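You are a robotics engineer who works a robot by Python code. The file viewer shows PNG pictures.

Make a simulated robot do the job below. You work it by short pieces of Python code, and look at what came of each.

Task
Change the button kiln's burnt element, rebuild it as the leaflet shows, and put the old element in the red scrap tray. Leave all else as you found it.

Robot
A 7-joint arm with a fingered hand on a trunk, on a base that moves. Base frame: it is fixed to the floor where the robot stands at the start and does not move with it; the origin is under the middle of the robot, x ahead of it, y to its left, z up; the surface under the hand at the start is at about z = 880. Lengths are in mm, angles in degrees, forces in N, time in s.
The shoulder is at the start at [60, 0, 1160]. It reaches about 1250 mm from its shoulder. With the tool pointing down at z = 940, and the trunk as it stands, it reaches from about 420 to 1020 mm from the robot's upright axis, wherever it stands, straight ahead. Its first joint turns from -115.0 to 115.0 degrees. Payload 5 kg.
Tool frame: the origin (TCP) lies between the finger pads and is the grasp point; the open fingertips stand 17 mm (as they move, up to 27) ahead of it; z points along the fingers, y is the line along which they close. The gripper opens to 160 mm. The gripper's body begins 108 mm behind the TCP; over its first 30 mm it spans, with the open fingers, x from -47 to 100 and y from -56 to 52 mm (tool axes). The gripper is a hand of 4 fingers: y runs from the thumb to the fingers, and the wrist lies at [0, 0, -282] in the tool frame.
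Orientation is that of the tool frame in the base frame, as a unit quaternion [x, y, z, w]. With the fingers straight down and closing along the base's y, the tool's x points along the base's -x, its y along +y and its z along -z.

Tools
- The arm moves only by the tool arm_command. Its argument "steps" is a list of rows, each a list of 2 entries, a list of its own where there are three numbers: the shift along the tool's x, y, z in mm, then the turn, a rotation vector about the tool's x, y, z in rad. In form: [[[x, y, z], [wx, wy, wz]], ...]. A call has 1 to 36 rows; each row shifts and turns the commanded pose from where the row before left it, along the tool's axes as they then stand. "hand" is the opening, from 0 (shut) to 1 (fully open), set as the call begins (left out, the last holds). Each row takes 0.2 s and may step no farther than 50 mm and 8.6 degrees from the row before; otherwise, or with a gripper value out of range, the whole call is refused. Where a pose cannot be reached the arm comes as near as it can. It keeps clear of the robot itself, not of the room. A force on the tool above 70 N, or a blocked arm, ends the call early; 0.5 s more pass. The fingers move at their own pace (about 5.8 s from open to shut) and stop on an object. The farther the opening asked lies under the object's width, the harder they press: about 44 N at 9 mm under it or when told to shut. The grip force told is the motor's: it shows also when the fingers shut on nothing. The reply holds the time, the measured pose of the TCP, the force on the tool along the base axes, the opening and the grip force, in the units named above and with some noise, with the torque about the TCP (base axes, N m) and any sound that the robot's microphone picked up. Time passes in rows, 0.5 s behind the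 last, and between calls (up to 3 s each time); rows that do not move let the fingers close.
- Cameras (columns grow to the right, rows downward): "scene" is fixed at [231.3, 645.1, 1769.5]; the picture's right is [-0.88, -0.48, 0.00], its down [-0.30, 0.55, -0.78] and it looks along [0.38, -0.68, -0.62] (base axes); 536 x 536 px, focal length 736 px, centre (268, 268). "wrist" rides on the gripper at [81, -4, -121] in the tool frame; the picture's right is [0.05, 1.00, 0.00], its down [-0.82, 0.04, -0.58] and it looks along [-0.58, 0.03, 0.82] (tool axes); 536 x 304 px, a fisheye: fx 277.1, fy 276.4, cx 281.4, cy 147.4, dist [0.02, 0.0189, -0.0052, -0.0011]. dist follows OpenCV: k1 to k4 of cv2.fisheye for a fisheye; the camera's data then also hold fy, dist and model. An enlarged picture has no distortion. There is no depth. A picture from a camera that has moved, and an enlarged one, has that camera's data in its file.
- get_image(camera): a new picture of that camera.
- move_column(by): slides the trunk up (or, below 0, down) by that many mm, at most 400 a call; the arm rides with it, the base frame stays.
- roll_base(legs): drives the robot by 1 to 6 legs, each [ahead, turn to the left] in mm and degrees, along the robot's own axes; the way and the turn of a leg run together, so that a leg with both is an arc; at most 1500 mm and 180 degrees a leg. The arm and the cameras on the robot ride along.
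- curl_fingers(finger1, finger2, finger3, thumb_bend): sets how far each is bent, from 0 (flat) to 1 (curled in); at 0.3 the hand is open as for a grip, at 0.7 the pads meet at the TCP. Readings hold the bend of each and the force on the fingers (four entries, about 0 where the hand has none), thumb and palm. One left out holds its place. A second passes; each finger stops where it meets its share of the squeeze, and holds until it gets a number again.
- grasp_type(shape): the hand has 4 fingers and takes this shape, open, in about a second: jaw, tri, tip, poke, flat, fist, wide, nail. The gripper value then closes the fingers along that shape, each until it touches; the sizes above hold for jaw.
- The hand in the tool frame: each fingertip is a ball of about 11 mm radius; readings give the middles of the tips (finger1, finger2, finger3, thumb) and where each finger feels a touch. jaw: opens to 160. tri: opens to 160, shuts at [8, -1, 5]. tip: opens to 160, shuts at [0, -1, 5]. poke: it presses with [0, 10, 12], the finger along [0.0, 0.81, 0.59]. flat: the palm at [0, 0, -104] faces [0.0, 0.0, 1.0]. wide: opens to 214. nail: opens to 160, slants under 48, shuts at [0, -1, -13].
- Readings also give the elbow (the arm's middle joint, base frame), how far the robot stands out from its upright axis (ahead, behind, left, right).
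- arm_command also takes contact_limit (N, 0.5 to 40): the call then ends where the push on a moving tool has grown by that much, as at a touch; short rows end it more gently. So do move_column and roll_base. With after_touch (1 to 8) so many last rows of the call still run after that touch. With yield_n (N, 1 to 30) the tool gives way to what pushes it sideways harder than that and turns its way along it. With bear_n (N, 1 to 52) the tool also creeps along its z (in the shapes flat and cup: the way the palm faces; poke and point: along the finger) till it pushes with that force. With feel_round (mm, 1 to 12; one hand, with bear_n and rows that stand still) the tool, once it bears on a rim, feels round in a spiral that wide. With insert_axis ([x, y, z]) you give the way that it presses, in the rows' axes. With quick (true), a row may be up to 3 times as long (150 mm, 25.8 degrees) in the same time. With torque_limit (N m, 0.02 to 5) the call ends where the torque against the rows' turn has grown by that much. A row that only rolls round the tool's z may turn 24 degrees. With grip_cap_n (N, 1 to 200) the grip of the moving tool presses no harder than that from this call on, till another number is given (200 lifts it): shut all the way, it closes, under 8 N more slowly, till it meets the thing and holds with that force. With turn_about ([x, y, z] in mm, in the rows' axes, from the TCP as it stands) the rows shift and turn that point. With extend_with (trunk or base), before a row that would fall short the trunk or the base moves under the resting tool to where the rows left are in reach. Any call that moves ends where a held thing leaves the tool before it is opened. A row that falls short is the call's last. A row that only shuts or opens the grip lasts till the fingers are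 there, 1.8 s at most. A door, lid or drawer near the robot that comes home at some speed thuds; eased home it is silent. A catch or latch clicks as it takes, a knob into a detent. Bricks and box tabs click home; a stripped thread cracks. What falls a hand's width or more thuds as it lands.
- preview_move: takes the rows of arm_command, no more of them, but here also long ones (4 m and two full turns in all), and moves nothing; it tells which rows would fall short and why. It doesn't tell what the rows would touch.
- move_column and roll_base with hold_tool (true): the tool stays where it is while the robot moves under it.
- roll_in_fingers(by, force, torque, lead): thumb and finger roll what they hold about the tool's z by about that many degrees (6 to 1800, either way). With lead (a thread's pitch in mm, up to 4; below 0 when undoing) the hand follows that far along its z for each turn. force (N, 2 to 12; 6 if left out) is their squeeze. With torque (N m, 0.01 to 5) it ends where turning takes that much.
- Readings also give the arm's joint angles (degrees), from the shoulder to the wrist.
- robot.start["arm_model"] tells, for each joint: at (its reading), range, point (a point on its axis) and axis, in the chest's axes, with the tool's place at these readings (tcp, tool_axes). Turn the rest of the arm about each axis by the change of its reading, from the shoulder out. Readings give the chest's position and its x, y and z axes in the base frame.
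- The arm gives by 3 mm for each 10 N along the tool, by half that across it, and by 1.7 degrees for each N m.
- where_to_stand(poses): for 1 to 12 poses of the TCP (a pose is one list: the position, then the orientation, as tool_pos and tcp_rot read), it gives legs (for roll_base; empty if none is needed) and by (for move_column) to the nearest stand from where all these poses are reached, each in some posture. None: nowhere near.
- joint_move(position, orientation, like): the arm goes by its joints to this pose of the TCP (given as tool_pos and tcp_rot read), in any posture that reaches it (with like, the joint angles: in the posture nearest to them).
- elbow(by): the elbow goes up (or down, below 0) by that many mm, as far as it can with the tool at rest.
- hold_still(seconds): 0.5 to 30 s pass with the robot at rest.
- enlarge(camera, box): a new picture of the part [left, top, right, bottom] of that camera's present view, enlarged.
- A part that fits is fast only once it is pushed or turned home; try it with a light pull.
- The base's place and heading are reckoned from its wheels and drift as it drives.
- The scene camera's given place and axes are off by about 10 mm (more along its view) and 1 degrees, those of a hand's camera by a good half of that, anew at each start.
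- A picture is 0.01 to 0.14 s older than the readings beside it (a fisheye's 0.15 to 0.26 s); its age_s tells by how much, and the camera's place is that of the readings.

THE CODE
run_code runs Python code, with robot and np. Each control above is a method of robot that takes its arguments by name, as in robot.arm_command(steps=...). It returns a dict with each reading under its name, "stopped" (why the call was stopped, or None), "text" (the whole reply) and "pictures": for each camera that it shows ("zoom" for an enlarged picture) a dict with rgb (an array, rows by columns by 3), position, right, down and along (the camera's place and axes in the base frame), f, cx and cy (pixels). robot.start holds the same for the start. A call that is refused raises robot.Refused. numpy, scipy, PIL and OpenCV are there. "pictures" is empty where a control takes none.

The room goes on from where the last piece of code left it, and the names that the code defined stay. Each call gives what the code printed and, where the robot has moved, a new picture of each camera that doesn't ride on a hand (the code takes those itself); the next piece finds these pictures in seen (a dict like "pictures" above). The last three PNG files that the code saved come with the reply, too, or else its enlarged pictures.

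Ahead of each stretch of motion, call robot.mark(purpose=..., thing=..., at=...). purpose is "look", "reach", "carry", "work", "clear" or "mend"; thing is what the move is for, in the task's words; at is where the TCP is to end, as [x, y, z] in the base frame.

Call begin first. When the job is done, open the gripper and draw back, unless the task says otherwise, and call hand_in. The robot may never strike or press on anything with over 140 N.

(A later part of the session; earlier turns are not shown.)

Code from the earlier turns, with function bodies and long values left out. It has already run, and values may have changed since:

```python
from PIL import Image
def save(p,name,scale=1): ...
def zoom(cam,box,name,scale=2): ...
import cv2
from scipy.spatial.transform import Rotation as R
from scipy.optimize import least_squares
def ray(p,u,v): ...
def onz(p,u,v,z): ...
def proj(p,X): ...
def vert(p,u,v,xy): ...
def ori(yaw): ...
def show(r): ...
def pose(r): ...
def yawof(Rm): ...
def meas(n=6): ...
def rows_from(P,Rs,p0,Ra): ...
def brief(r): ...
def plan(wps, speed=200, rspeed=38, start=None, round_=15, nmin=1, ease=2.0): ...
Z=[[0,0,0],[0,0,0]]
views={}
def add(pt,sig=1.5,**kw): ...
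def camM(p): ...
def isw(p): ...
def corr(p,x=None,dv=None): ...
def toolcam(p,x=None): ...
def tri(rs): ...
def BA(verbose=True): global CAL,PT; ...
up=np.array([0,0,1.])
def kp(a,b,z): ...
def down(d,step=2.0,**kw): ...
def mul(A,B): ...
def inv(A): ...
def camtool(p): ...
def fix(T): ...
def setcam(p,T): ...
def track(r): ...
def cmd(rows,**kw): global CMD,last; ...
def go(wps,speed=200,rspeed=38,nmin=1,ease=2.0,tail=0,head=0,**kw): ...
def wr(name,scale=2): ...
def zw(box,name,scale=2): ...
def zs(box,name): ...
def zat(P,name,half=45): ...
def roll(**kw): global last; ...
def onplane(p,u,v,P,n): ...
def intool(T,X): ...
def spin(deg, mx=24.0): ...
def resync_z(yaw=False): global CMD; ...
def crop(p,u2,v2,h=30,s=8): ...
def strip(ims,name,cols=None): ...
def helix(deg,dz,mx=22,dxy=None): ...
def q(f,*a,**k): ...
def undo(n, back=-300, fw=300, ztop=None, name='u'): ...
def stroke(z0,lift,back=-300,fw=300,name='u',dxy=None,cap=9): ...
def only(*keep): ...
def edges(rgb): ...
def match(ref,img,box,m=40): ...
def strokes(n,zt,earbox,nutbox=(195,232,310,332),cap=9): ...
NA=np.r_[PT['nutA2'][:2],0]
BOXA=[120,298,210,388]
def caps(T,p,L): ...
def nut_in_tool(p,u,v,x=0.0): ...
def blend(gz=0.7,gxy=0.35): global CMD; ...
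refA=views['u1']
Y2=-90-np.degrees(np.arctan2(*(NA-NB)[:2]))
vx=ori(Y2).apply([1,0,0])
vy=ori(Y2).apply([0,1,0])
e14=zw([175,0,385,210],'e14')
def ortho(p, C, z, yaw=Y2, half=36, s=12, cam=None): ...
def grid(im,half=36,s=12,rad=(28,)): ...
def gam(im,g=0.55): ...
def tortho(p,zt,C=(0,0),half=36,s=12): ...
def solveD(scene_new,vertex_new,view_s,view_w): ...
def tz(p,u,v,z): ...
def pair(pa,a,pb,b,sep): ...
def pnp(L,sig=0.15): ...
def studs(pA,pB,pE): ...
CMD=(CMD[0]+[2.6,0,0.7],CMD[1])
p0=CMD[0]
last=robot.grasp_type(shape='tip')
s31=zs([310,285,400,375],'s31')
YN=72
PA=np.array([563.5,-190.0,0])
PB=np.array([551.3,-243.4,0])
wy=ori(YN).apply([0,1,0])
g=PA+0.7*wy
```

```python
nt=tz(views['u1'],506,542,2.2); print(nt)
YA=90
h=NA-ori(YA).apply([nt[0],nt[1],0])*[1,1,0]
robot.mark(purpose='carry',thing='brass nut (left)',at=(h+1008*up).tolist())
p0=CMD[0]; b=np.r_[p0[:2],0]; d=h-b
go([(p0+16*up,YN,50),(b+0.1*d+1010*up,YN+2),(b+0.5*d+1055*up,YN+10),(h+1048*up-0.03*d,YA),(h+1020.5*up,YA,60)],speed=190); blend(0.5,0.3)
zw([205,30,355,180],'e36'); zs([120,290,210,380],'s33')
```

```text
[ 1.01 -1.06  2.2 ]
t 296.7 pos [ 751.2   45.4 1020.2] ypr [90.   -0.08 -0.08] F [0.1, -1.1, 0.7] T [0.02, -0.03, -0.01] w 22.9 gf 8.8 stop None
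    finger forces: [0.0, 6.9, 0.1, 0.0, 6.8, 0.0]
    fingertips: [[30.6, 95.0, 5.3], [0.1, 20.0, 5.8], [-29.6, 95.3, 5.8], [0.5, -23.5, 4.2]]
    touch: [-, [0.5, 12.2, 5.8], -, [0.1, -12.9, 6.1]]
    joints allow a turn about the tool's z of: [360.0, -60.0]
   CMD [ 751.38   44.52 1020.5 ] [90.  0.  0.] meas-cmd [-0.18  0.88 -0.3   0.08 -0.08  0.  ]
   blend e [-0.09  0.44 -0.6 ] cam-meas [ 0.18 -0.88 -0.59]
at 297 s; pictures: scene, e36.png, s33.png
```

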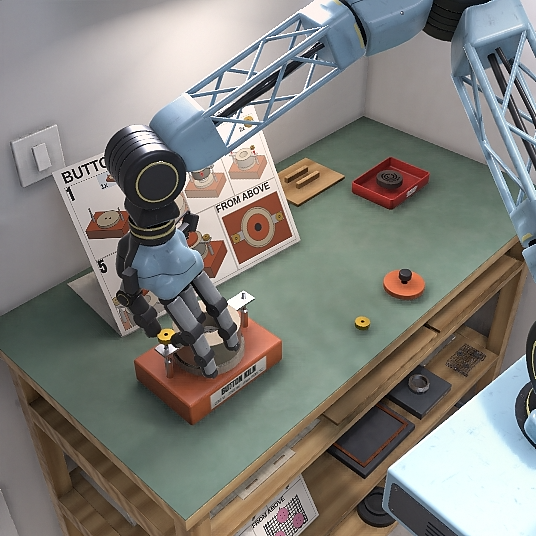

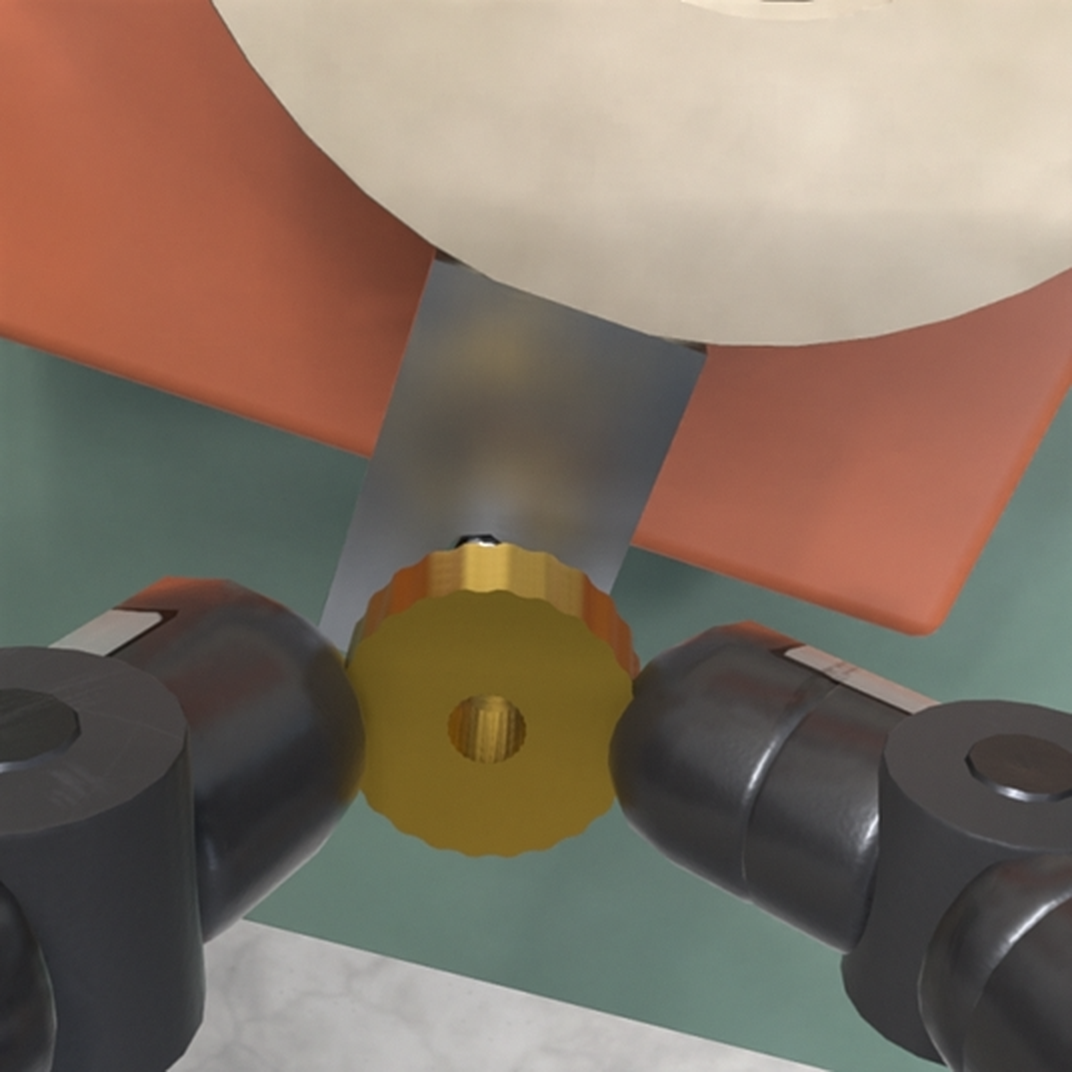

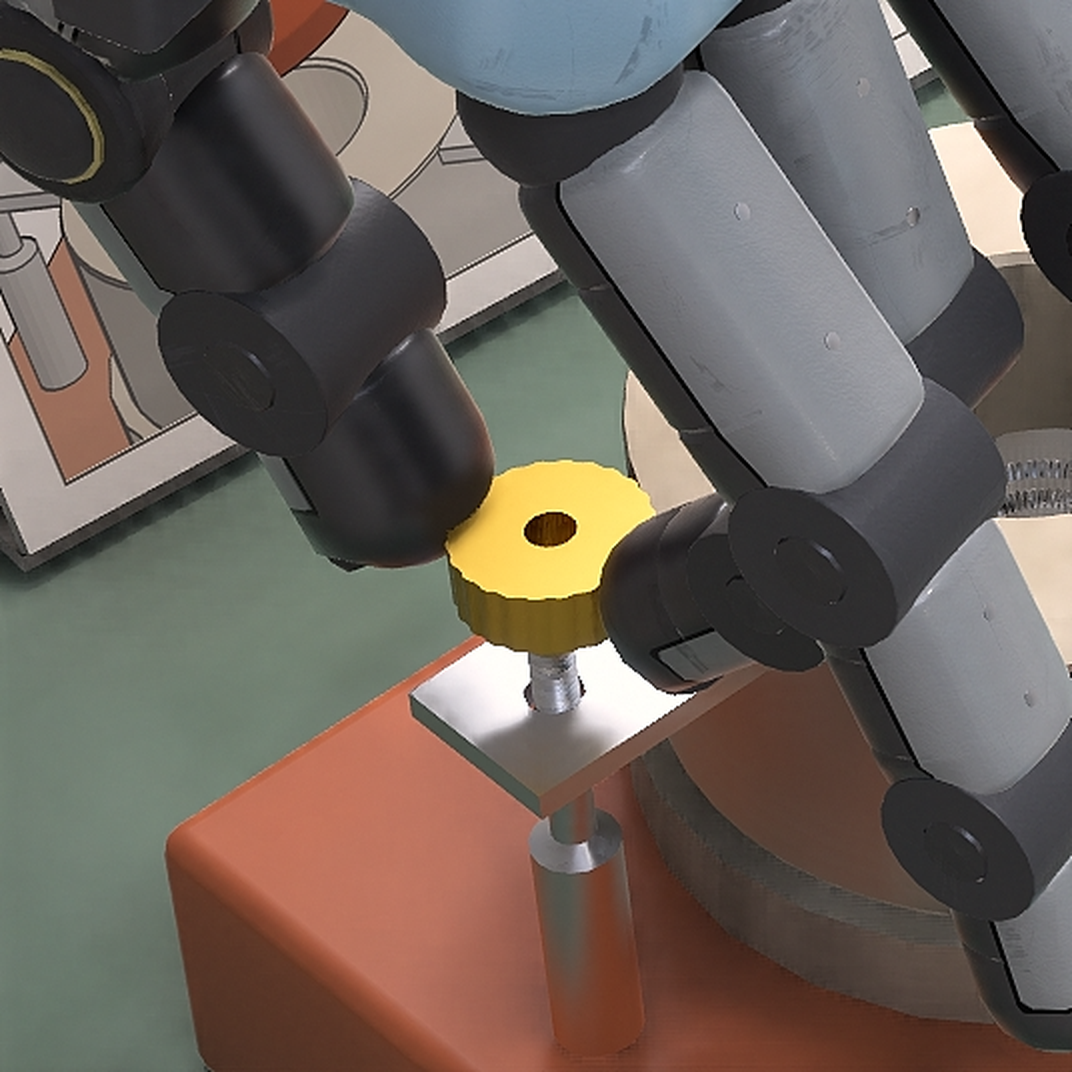

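```python
c11=corr(views['zk11'])
def nutoff(pw,nut_uv,marks,ps,s_uv,stud,zt=2.2):
    def f(x):
        T=(CMD[0]+x[:3],CMD[1]); r=[x[:3]/2.0,[(x[3]-zt)/0.5]]
        for P,uv in marks:
            o,d=ray(toolcam(pw),uv[0]/2,uv[1]/2); e=intool(T,P)-o; r.append((e-d*(e@d))/0.3)
        N=T[0]+T[1].apply(tz(pw,*nut_uv,x[3])); o,d=ray(corr(ps),s_uv[0]/2,s_uv[1]/2); e=N-o; r.append((e-d*(e@d))/0.15)
        return np.concatenate(r)
    s=least_squares(f,[0,0,0,zt]); x=s.x; n=tz(pw,*nut_uv,x[3]); N=CMD[0]+x[:3]+CMD[1].apply(n)
    print('hand d',x[:3],'nut in tool',n,'nut',N,'off',N-stud,'cost',s.cost); return N,x[:3],n
SA=onz(corr(views['s10']),546/2,520/2,1002.01); SA[2]=0; SBs=onz(corr(views['s6']),554/2,551/2,1002.85); SBs[2]=0
mA=[onz(c11,347/2,440.5/2,988.1),onz(c11,418/2,492/2,988.1)]
N,dh,n=nutoff(views['e36'],(486,729.5),list(zip(mA,[(433,259),(707,353)])),views['s33'],(550.5,528.5),SA)
```

```text
hand d [-1.84 -0.2  -1.3 ] nut in tool [ 1.39 -1.39  1.79] nut [ 750.9    43.06 1017.11] off [  -1.64   -0.65 1017.11] cost 6.551934957657571
at 297 s; pictures: none, as the robot has not moved
```

```python
def nudge(d,**kw): return q(cmd,[[[float(x) for x in CMD[1].inv().apply(d)],[0,0,0]],Z],**kw)
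CMD=(CMD[0]+dh*0.7,CMD[1])
nudge([1.65,0.85,-0.3])
zw([205,30,355,180],'e37'); zs([120,290,210,380],'s34'); only('s34')
d1=match(views['e36']['rgb'],views['e37']['rgb'],(195,105,245,155))[0]*2; d2=match(views['e36']['rgb'],views['e37']['rgb'],(328,150,378,200))[0]*2
d3=match(views['s33']['rgb'],views['s34']['rgb'],(252,246,298,282))[0]*2
N,dh,n=nutoff(views['e37'],(486,729.5),list(zip(mA,[d1+(433,259),d2+(707,353)])),views['s34'],d3+(550.5,528.5),SA)
```

```text
t 297.2 z 1019.0 yaw 90 e [ 1.68 -0.06 -0.19] F [0.4, -0.3, -0.9] Tz 0.01 w 22.9 gf 8.8 stop None []
hand d [-1.06 -1.27  0.14] nut in tool [ 0.87 -1.39  2.65] nut [ 752.05   43.23 1016.49] off [  -0.49   -0.48 1016.49] cost 5.500649718071854
at 297 s; pictures: scene, s34.png
```

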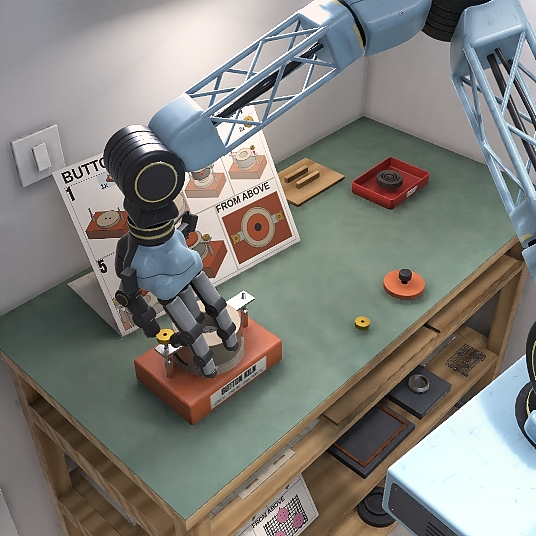

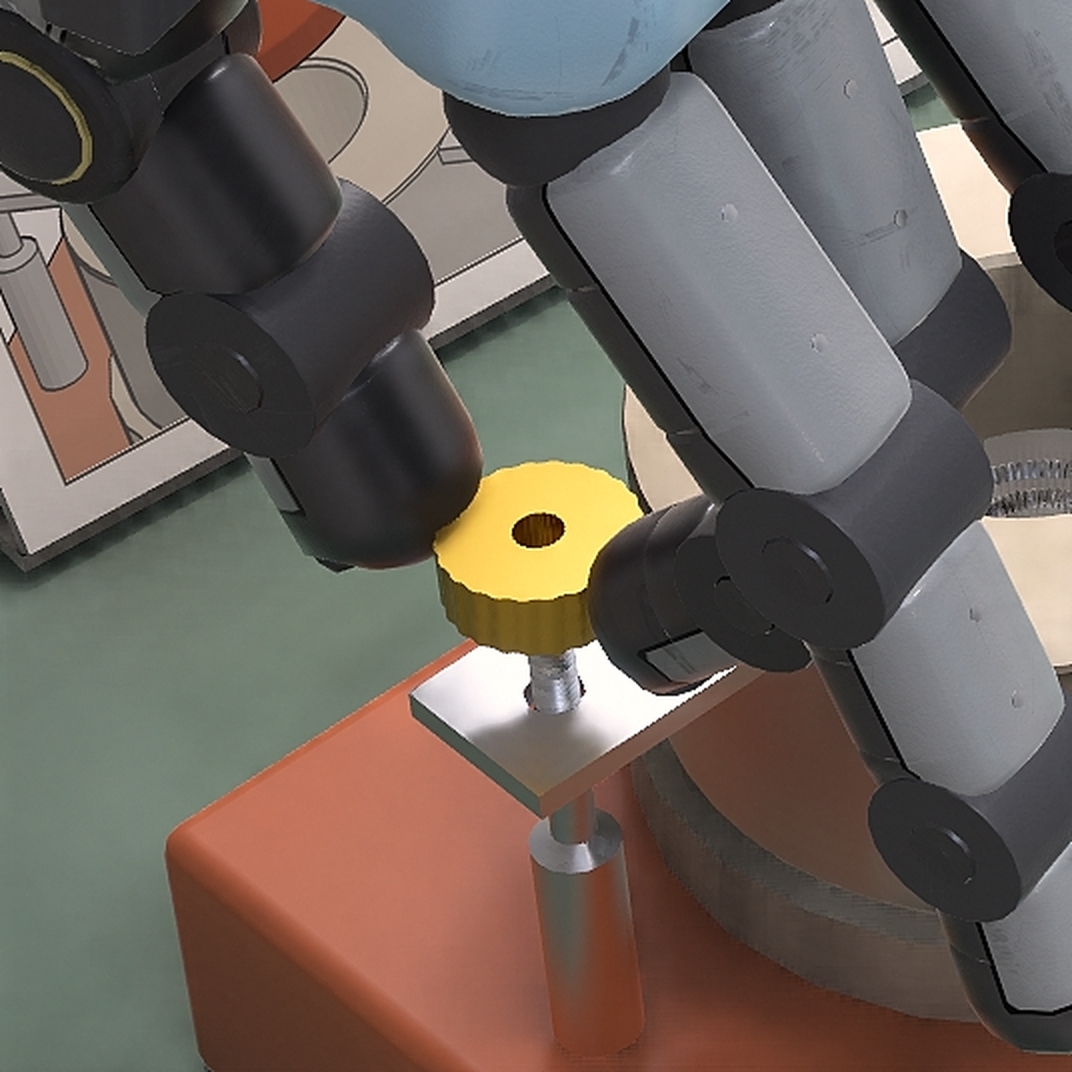

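```python
d=CMD[1].inv().apply([0.3,0.35,-0.6])
cmd([[d.tolist(),[0,0,0]]]+[[[0,0,1.3],[0,0,0]]]*11,contact_limit=2.5)
zw([240,95,310,165],'u1'); zs(BOXA,'s35')
```

```text
t 299.7 pos [ 754.2   45.8 1009.9] ypr [90.   -0.08 -0.24] F [-1.0, 0.5, -1.1] T [0.02, 0.06, -0.03] w 22.1 gf 8.9 stop stopped in row 10: the force on the tool changed by as much as was asked; the commanded pose now lies on the row's line, as far along as the tool got
    finger forces: [0.1, 7.6, 0.0, 0.0, 6.5, 0.0]
    fingertips: [[30.6, 95.0, 5.3], [-0.2, 21.1, 6.3], [-29.6, 95.3, 5.8], [-1.1, -22.1, 3.4]]
    touch: [-, [0.4, 12.5, 6.4], -, [0.3, -12.4, 5.7]]
    joints allow a turn about the tool's z of: [360.0, -60.0]
    stopped in row 10: the force on the tool changed by as much as was asked; the commanded pose now lies on the row's line, as far along as the tool got
   cam-cmd [ 1.44 -0.28 -0.15]
   CMD [ 752.02   45.71 1009.75] [90.  0.  0.] meas-cmd [ 2.18  0.09  0.15  0.08 -0.24  0.  ]
at 300 s; pictures: scene, u1.png, s35.png
```

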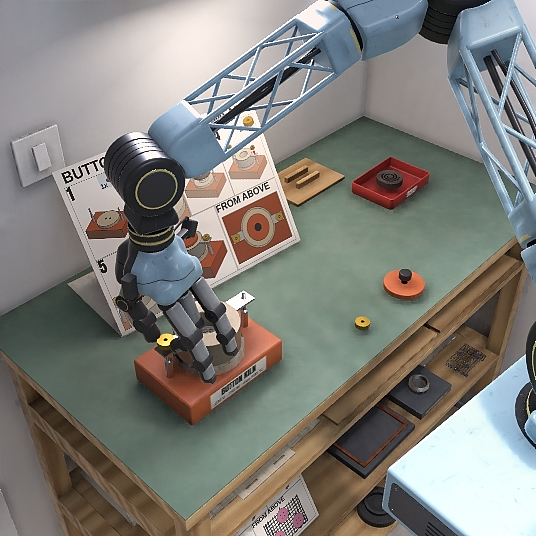

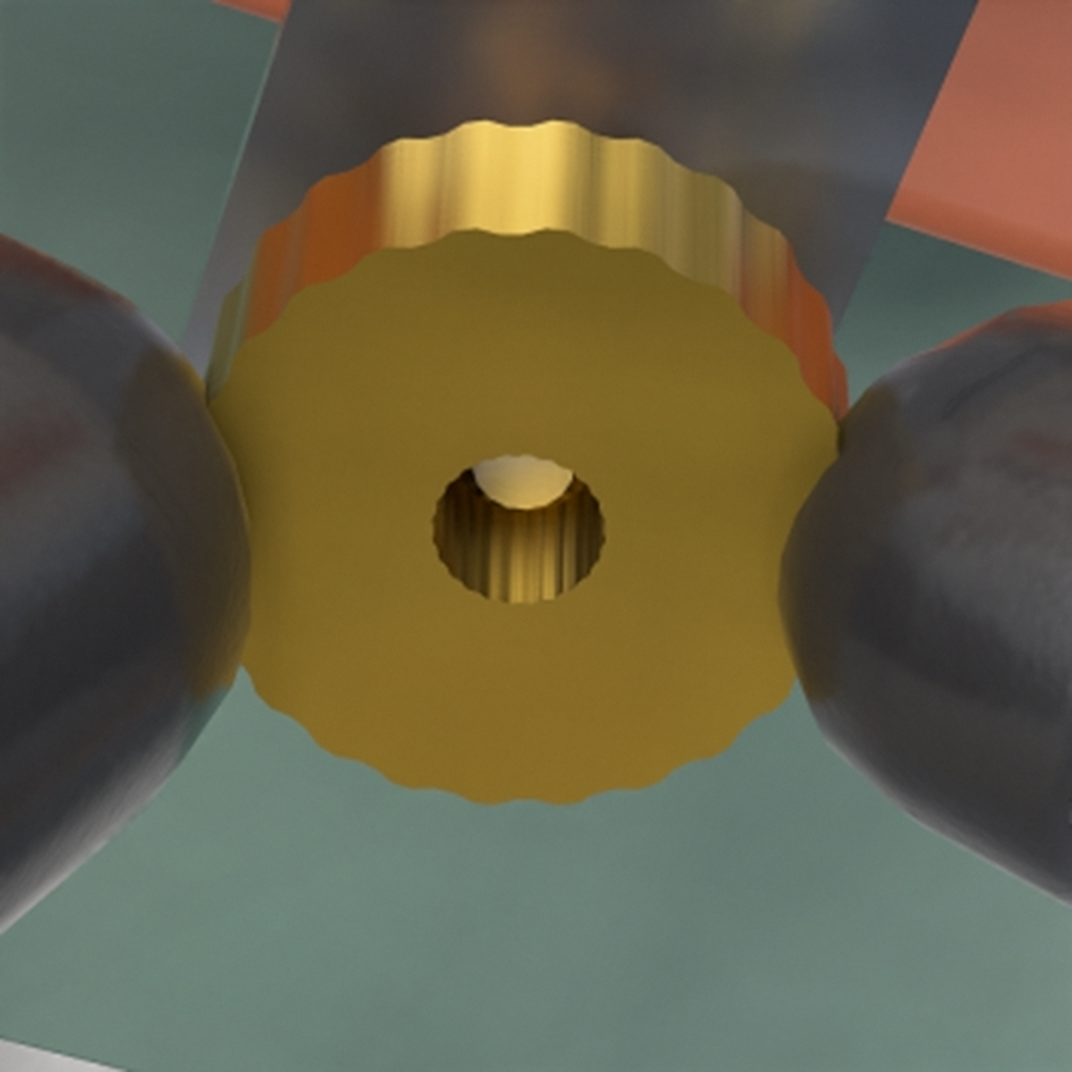

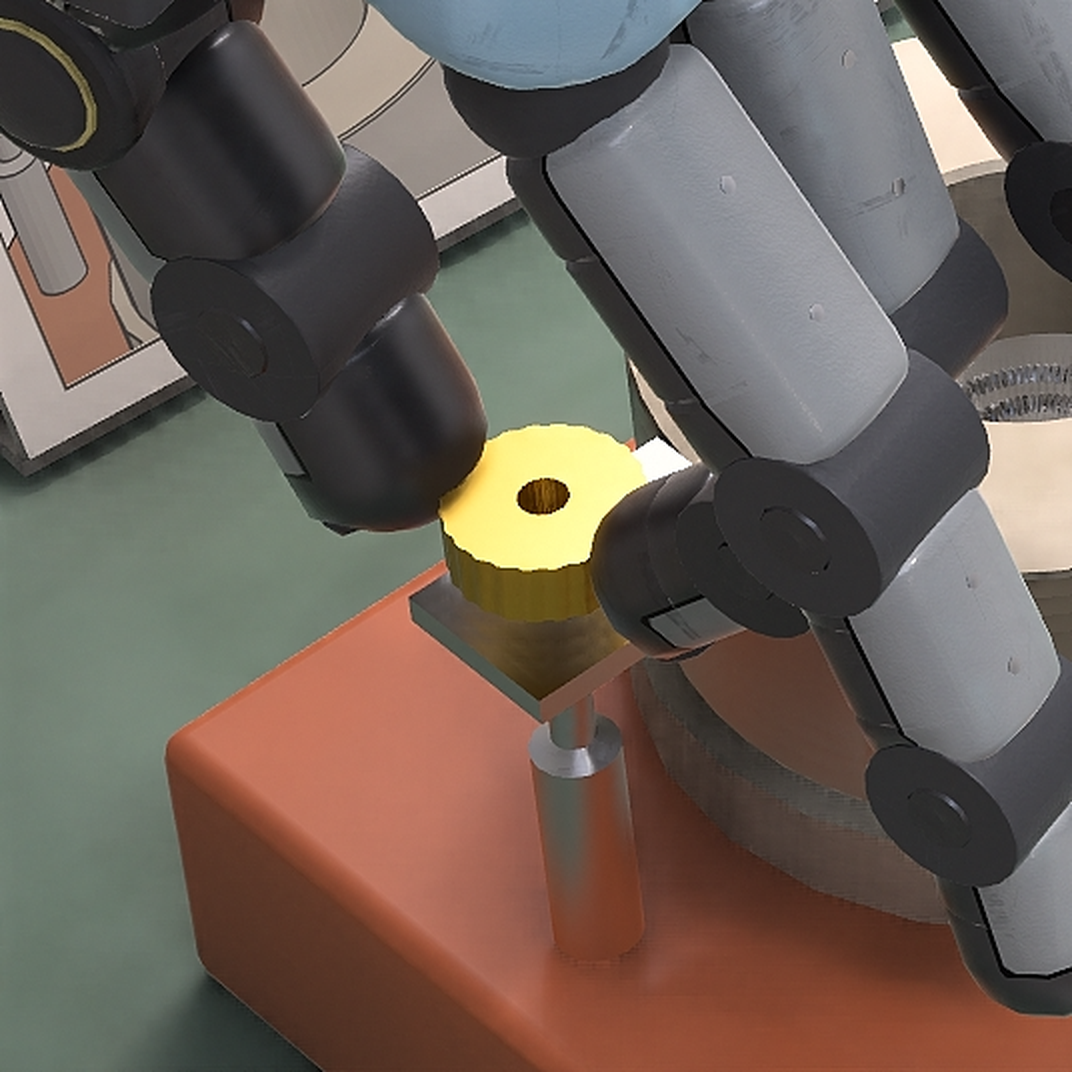

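```python
def helix2(deg,dz,n,mx=21,recentre=0.0):
    # turn about the tool point n (x, y), rising by dz
    rows=spin(deg,mx); tot=sum(r[1][2] for r in rows); n=np.array([n[0],n[1],0.]); C=CMD[0]+CMD[1].apply(n)
    P=[];Rs=[];a=0
    for r in rows:
        a+=r[1][2]; Rm=CMD[1]*R.from_rotvec([0,0,a]); Rs.append(Rm); P.append(C-Rm.apply(n)+dz*a/tot*up)
    return rows_from(P,Rs,*CMD)
n=tz(views['u1'],519,529,2.6); print(n)
CMD=(np.r_[(SA-CMD[1].apply([n[0],n[1],0]))[:2]+[0.3,0],1009.0],CMD[1])
robot.mark(purpose='work',thing='brass nut (left)',at=(SA+1005*up).tolist())
first=views['u1']
q(cmd,[[[0,0,0.7],[0,0,0]]]+helix2(-325,-1.0,n,20)+[Z,Z],quick=True); print(last.get('touch'),last['wrist_torque'],last['joint angles'])
zw([240,95,310,165],'u1'); zs(BOXA,'s36')
strip([Image.fromarray(p['rgb']) for p in (first,views['u1'])],'cmp.png',2); only('s36')
```

```text
[ 1.37 -0.59  2.6 ]
t 304.0 z 1007.3 yaw 125 e [0.63 1.31 1.  ] F [-2.31, 0.06, -0.45] Tz 0.01 w 22.6 gf 8.9 stop None []
[None, [-0.4, 12.8, 6.1], None, [1.2, -12.7, 5.3]] [0.02, -0.03, 0.01] [-25.1, 22.8, 4.2, 115.2, -2.2, 42.0, 155.9]
at 304 s; pictures: scene, s36.png, cmp.png
```

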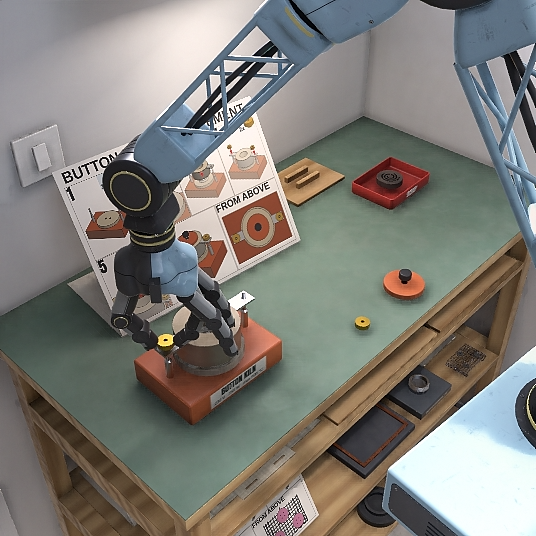

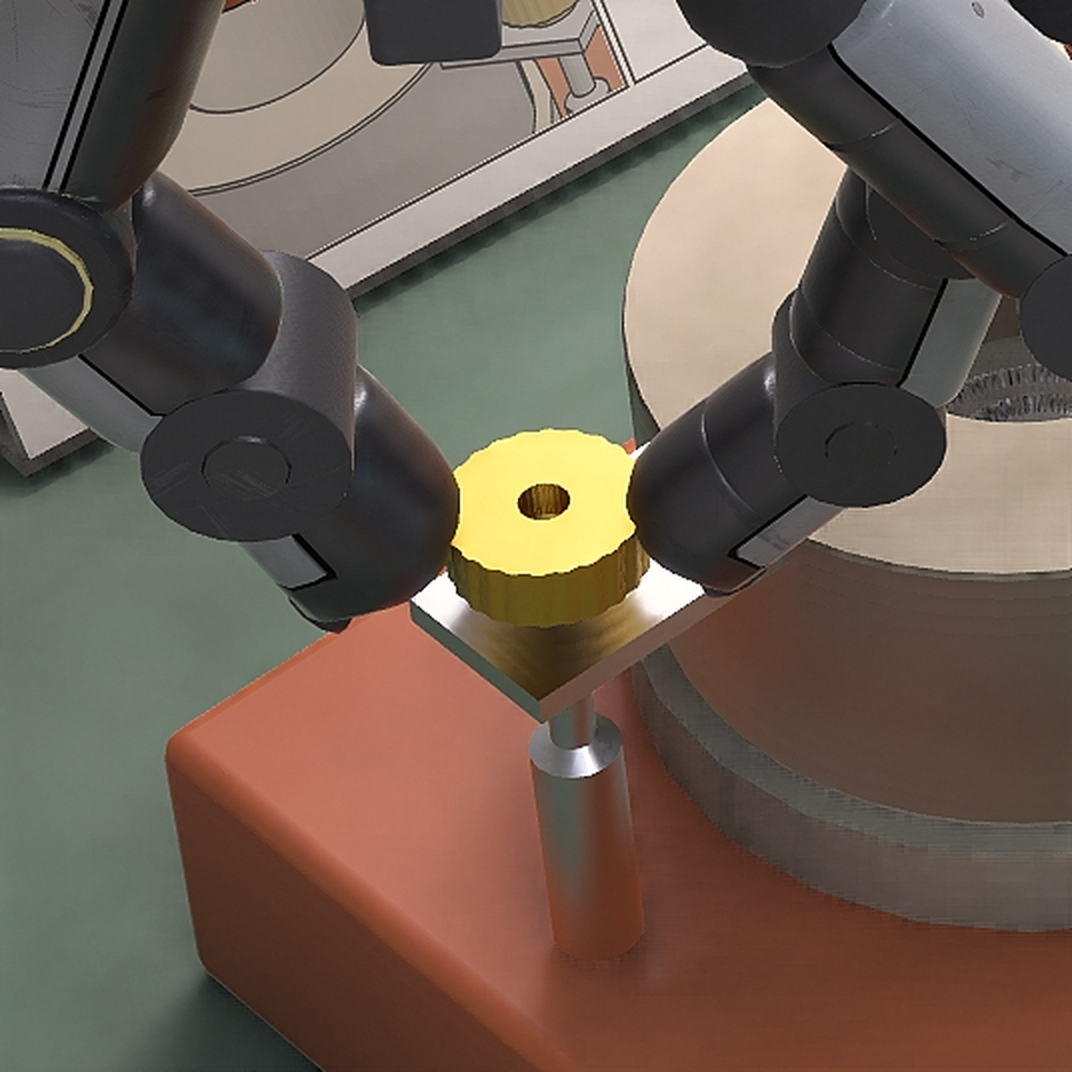

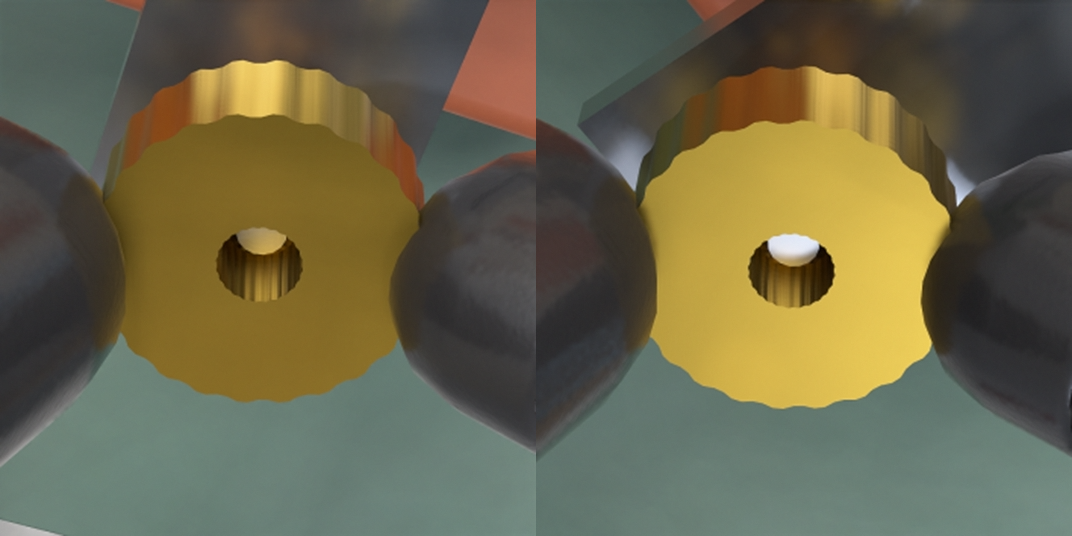

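```python
from scipy import ndimage as ndi
def nutpix(p):
    hsv=cv2.cvtColor(np.asarray(p['rgb']),cv2.COLOR_RGB2HSV)
    m=(hsv[...,0]>=17)&(hsv[...,0]<=32)&(hsv[...,1]>110)&(hsv[...,2]>70)
    m=ndi.binary_opening(m,iterations=4); L,k=ndi.label(m); m=ndi.binary_fill_holes(L==1+np.argmax(ndi.sum(m,L,range(1,k+1))))
    bot=np.where(m.any(1))[0].max(); rows_=[np.where(m[r_])[0] for r_ in range(bot-70,bot-15)]
    return np.mean([(x.min()+x.max()+1)/2 for x in rows_]),bot-135.5
def centre(ztop,S,zmin=1004.6,dz=1.8):
    global CMD
    p=zw([240,95,310,165],'u0'); u,v=nutpix(p); nn=nut_in_tool(p,u,v)
    e=(camtool(dict(p,position=p['rawpos']))[0]+np.array(last['tool_pos']))/2-CMD[0]
    ey=CMD[1].apply([0,1,0]); ex=CMD[1].apply([1,0,0])
    zest=0.5*(ztop+nn[2])+0.35*(CMD[0][2]+e[2])+0.15*CMD[0][2]
    yerr=(S-CMD[0])@ey-nn[1]
    CMD=(np.r_[(CMD[0]+0.5*yerr*ey+0.25*(e@ex)*ex)[:2],zest],CMD[1])
    d=np.r_[S[:2],max(zmin,ztop+dz)]-CMD[0]
    print('   pix %.0f %.0f'%(u,v),'nut',nn,'e',e,'corr',d)
    assert np.abs(d).max()<4.5
    return d,p
def screw(ztop,S,back,fw,cap=9,lim=None,mx=21,zmin=1004.6,dz=1.8):
    global CMD
    r=q(cmd,[Z]+helix(back,max(zmin,ztop+dz)-CMD[0][2],24,S[:2]-CMD[0][:2]),hand=0.21,quick=True)
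    assert not r['stopped']
    d,p0=centre(ztop,S,zmin,dz)
    kw=dict(torque_limit=lim) if lim else {}
    r=q(cmd,[[CMD[1].inv().apply(d).tolist(),[0,0,0]],Z,Z,Z]+helix(-fw,-fw/360 if ztop+dz-fw/360>zmin else 0,mx)+[Z,Z],hand=0.1,grip_cap_n=cap,quick=True,**kw)
    print('    ',r.get('touch'))
    p=zw([240,95,310,165],'u1')
    return [Image.fromarray(p0['rgb']),Image.fromarray(p['rgb'])]
print(nutpix(views['u1']))
ztA=1005.0; ims=[]
CMD=(CMD[0]+[0.6,0.3,0.5],CMD[1])
for i in range(3):
    ims+=screw(ztA,SA,318,318); ztA-=318/360
    if last['stopped'] or np.linalg.norm(last['mean force'])>4.5: break
strip(ims[0::2]+ims[1::2],'strokes.png',len(ims)//2); zs(BOXA,'s37'); only('s37'); print(ztA)
```

```text
(np.float64(257.5), np.float64(271.5))
t 308.9 z 1006.8 yaw 83 e [-0.04  1.69  0.1 ] F [0.4, -0.6, 0.2] Tz 0.0 w 33.4 gf 0.1 stop None []
   pix 264 312 nut [ 0.   -0.1  -1.86] e [-0.39  1.98 -0.15] corr [-0.01 -0.48  1.88]
t 313.9 z 1005.9 yaw 125 e [1.36 0.59 1.58] F [-1.79, 1.93, -0.15] Tz 0.03 w 21.8 gf 9.3 stop None []
     [None, [-0.1, 11.2, 5.5], None, [0.3, -12.9, 4.5]]
t 318.9 z 1005.9 yaw 83 e [ 0.96 -0.61  0.68] F [-1.0, -0.7, -0.6] Tz 0.04 w 33.1 gf 0.0 stop None []
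   pix 261 302 nut [ 0.   -0.34 -0.62] e [ 0.66 -0.77 -0.12] corr [0.19 0.15 1.25]
t 323.9 z 1005.0 yaw 125 e [ 1.36 -0.41  1.87] F [-1.32, 1.0, 0.23] Tz 0.0 w 22.7 gf 4.2 stop None []
     [None, [1.9, 12.8, 5.7], None, [-0.7, -13.6, 4.7]]
t 328.7 z 1005.0 yaw 83 e [ 1.26 -0.81  1.07] F [0.5, -1.4, -0.8] Tz 0.0 w 32.6 gf 0.1 stop None []
   pix 265 284 nut [ 0.   -0.12  1.97] e [ 1.11 -1.52  0.92] corr [ 0.1   0.33 -0.4 ]
t 334.1 z 1005.0 yaw 125 e [1.36 0.79 0.87] F [-3.23, -1.97, 0.04] Tz 0.03 w 23.6 gf 9.4 stop None []
     [None, [-0.7, 13.1, 6.3], None, [1.5, -12.6, 5.0]]
1002.35
at 334 s; pictures: scene, strokes.png, s37.png
```

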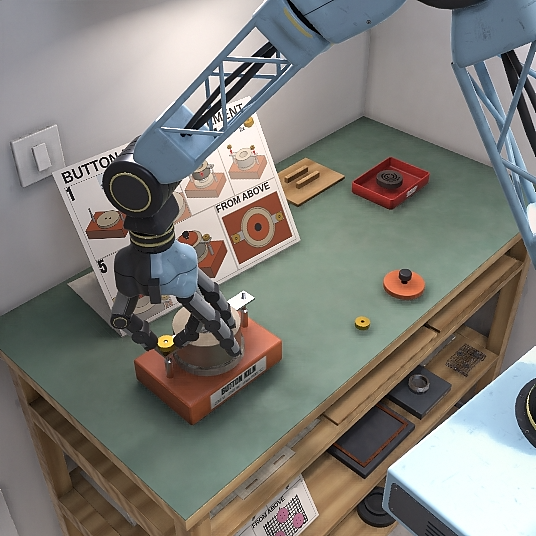

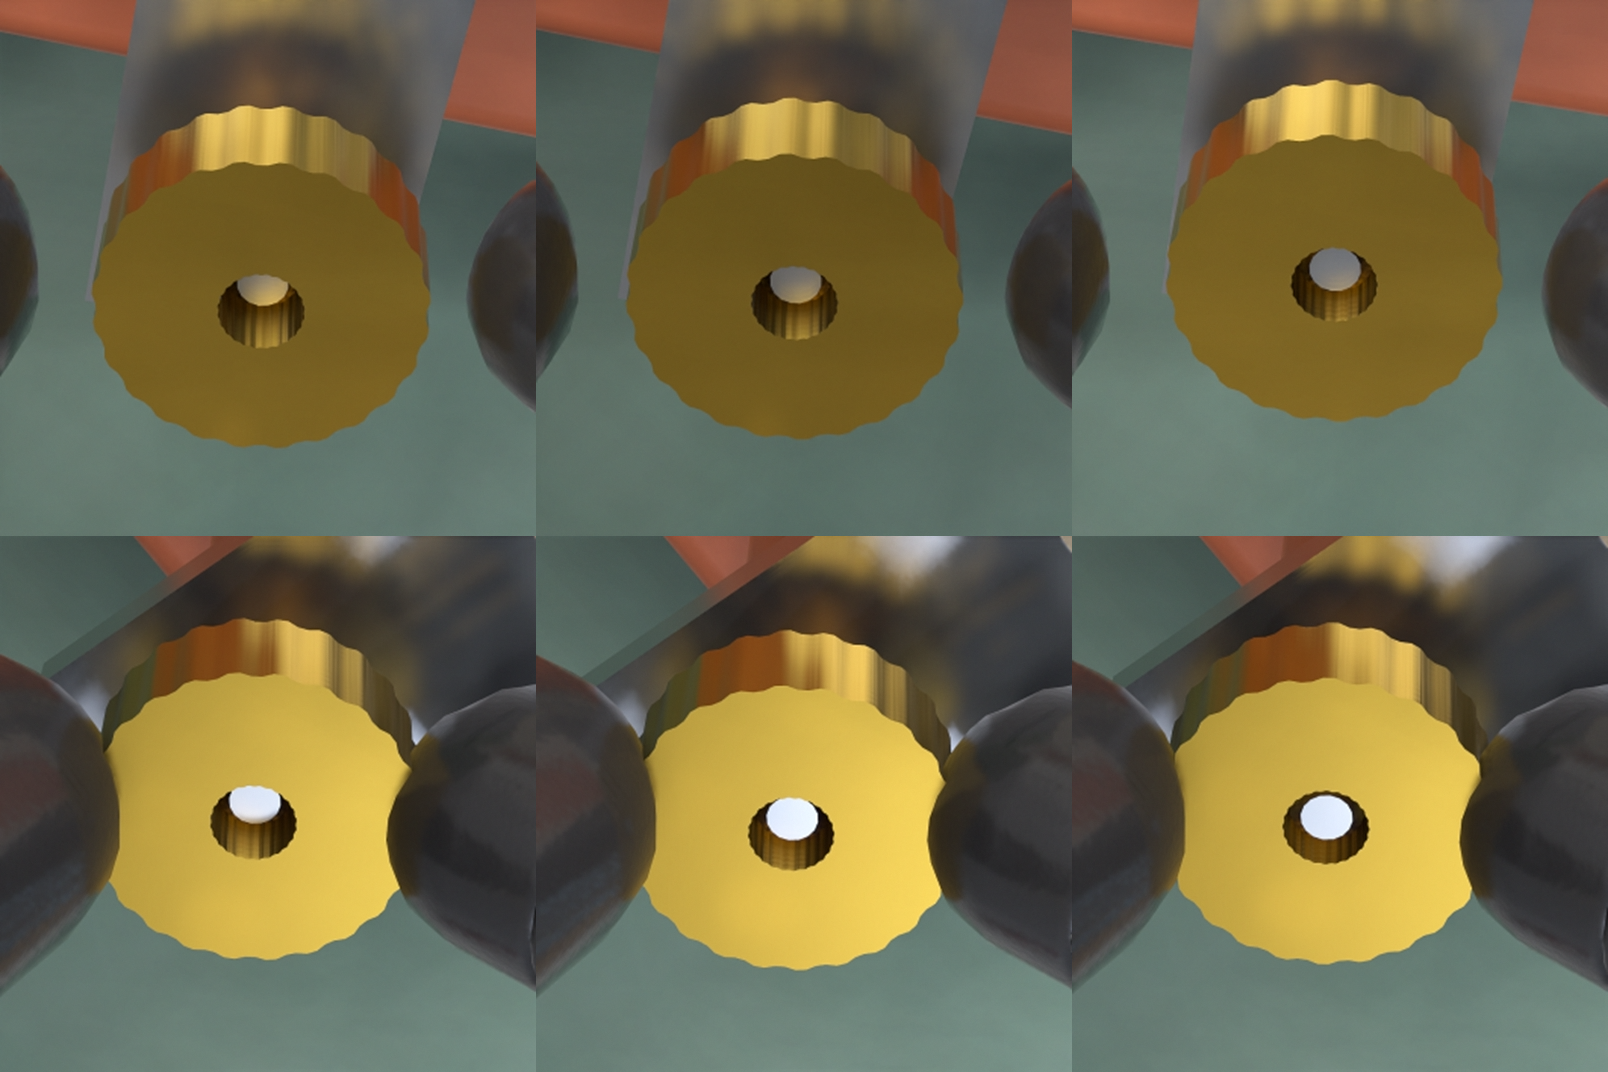

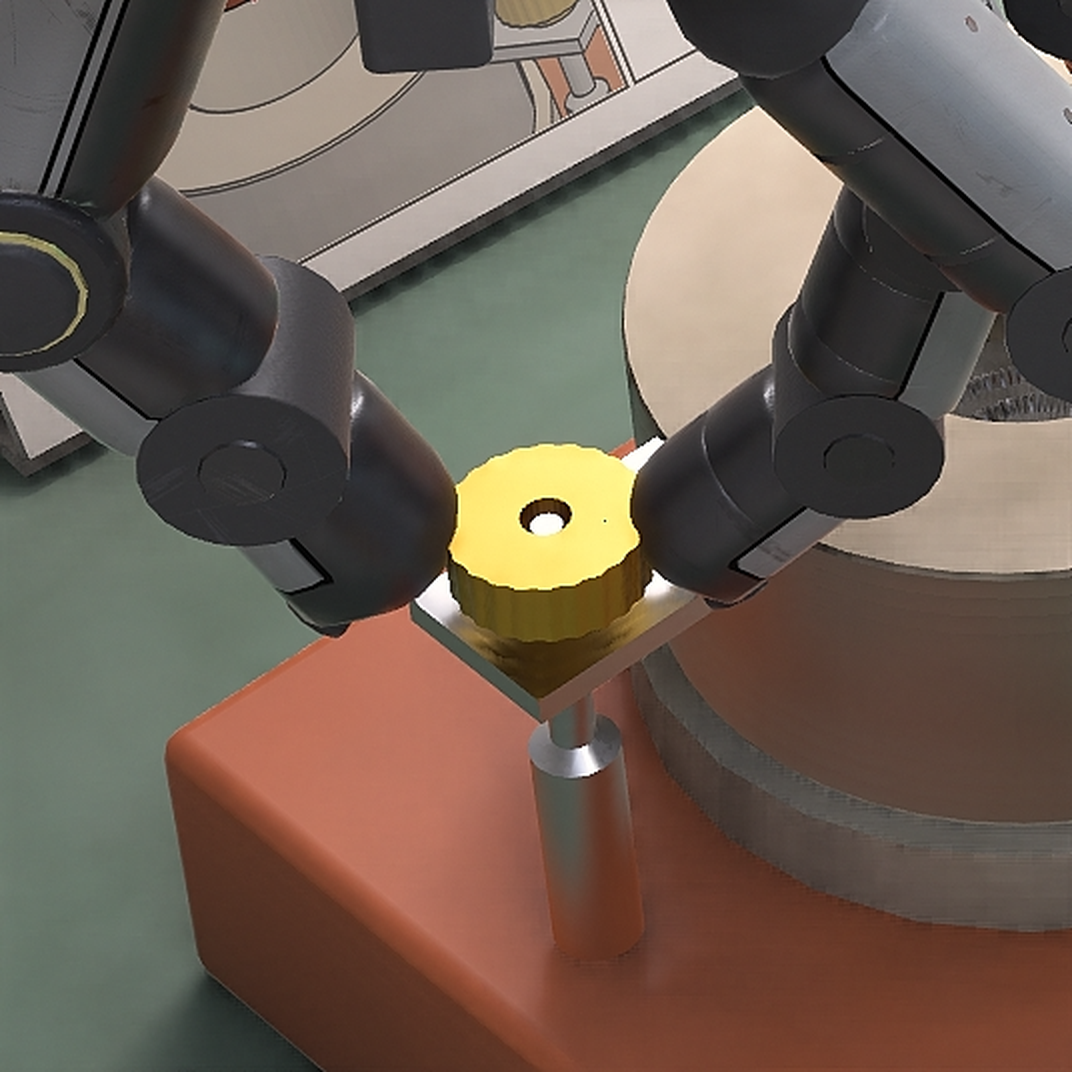

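```python
CMD=(CMD[0]+[0.5,0.2,0],CMD[1])
ims=screw(1002.45,SA,260,255,cap=13,lim=0.14,mx=11,zmin=1004.4)
brief(last)
strip(ims,'strokes.png',2); zs(BOXA,'s38'); only('s38')
```

```text
t 338.4 z 1004.4 yaw 25 e [1.56 0.89 1.1 ] F [-0.1, -0.5, -0.2] Tz 0.04 w 33.4 gf 0.1 stop None []
   pix 279 286 nut [0.   0.96 1.79] e [0.77 1.42 0.9 ] corr [-0.5   0.3  -0.24]
t 345.3 z 1004.4 yaw 130 e [-0.24  0.99 -0.8 ] F [-1.06, 1.05, 0.19] Tz 0.04 w 22.7 gf 12.2 stop None []
     [None, [0.2, 11.9, 6.3], None, [-1.5, -13.1, 4.0]]
t 345.3 pos [ 752.3   44.7 1003.6] ypr [129.43   0.     0.  ] F [-1.3, 0.7, 0.1] T [0.04, 0.05, 0.04] w 22.7 gf 12.2 stop None
    mean force: [-1.06, 1.05, 0.19]
    finger forces: [0.0, 11.0, 0.0, 0.0, 10.4, 0.0]
    fingertips: [[29.6, 99.1, 2.5], [0.1, 20.4, 6.3], [-30.2, 99.9, 3.4], [-0.4, -23.5, 3.1]]
    touch: [-, [0.2, 11.9, 6.3], -, [-1.5, -13.1, 4.0]]
    joints allow a turn about the tool's z of: [80.0, -360.0]
at 345 s; pictures: scene, strokes.png, s38.png
```

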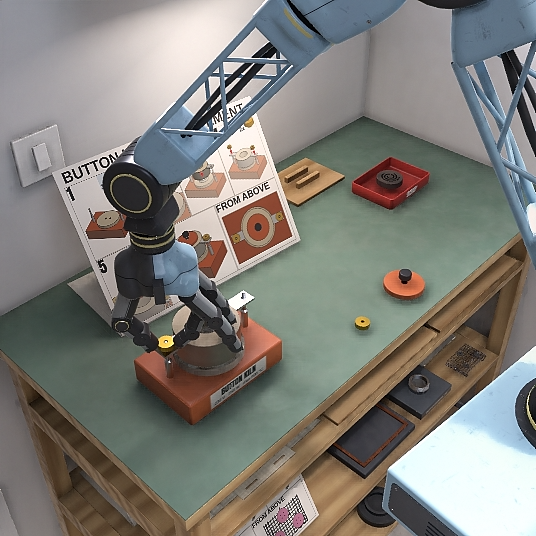

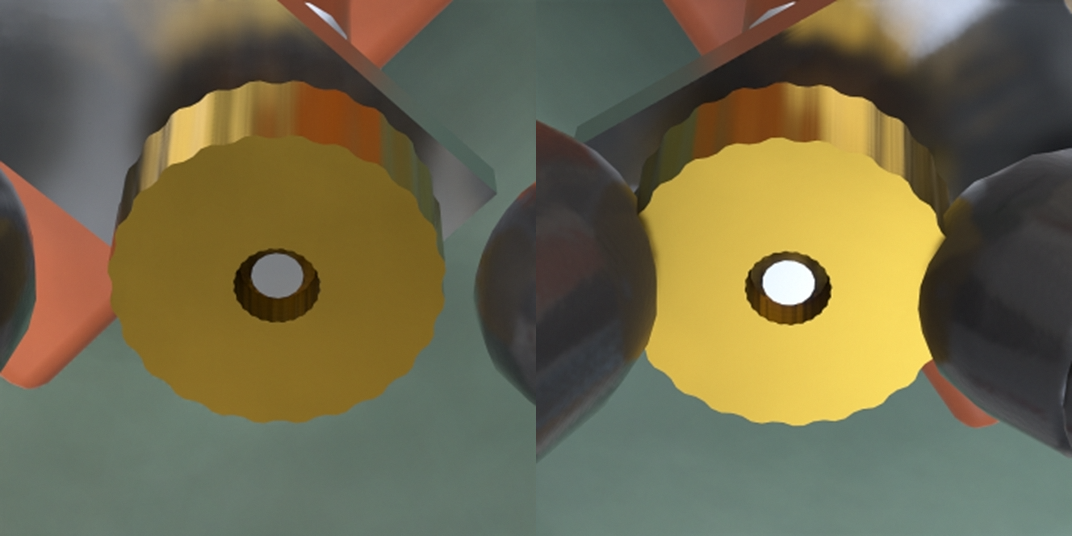

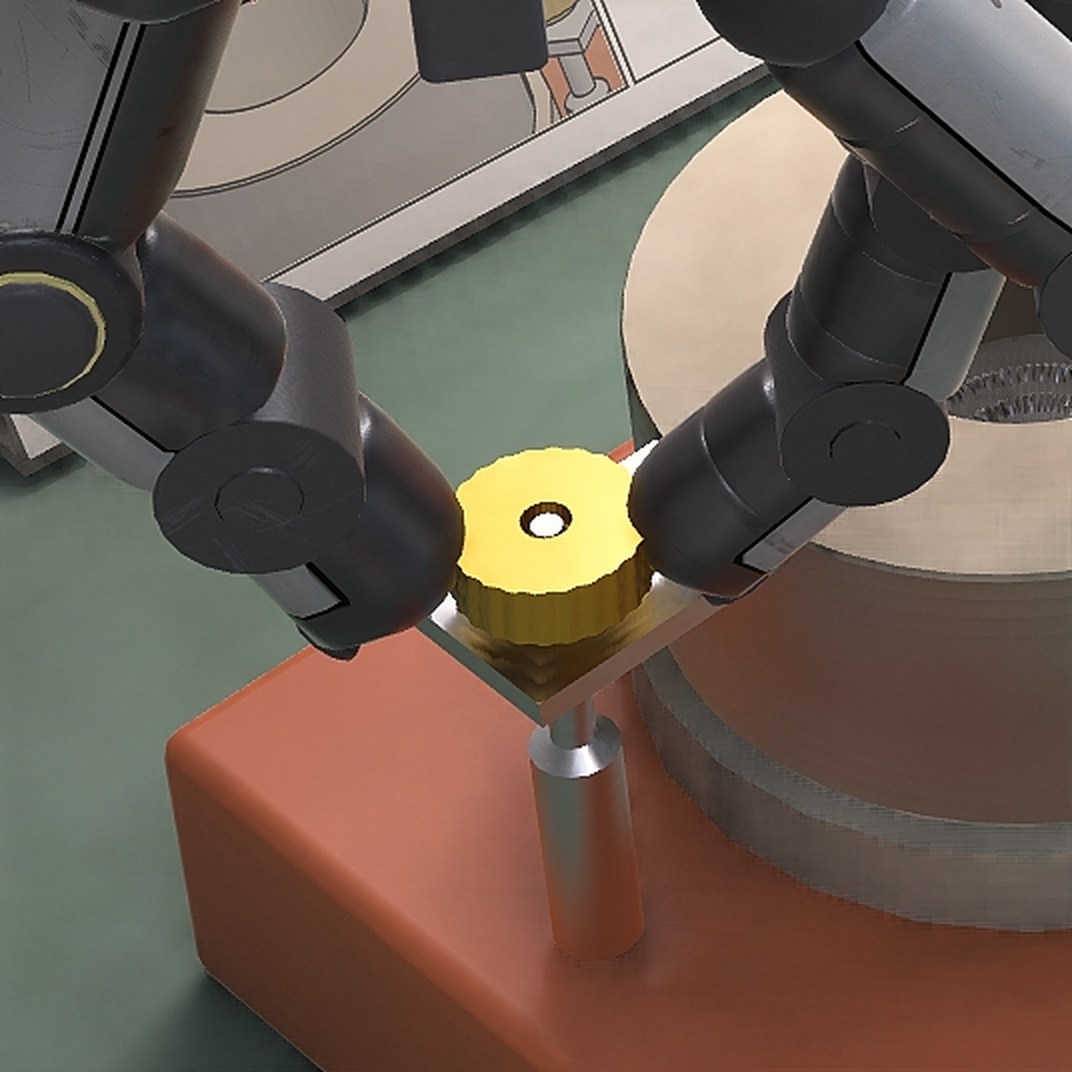

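```python
cmd([[[0,0,0],[0,0,np.radians(4)]]]*7+[Z,Z],torque_limit=0.12); print(last['joint angles'])
zw([240,95,310,165],'u1'); zs(BOXA,'s39')
```

```text
t 347.3 pos [ 753.9   44.8 1003.8] ypr [101.77   0.09  -0.07] F [-1.1, 1.0, 0.8] T [0.0, -0.05, 0.05] w 22.3 gf 12.9 stop None
    mean force: [-1.7, -0.53, 0.61]
    finger forces: [0.1, 10.9, 0.0, 0.0, 9.2, 0.0]
    fingertips: [[29.6, 99.1, 2.5], [0.1, 20.4, 6.3], [-30.2, 99.9, 3.4], [-0.4, -23.5, 3.1]]
    touch: [-, [-0.3, 12.0, 5.9], -, [-0.2, -13.1, 4.4]]
    joints allow a turn about the tool's z of: [50.0, -360.0]
   CMD [ 752.54   43.71 1004.4 ] [102.   0.   0.] meas-cmd [ 1.36  1.09 -0.6  -0.07 -0.09 -0.23]
[-36.1, 23.4, -9.0, 115.1, 5.4, 41.9, 172.2]
at 347 s; pictures: scene, u1.png, s39.png
```

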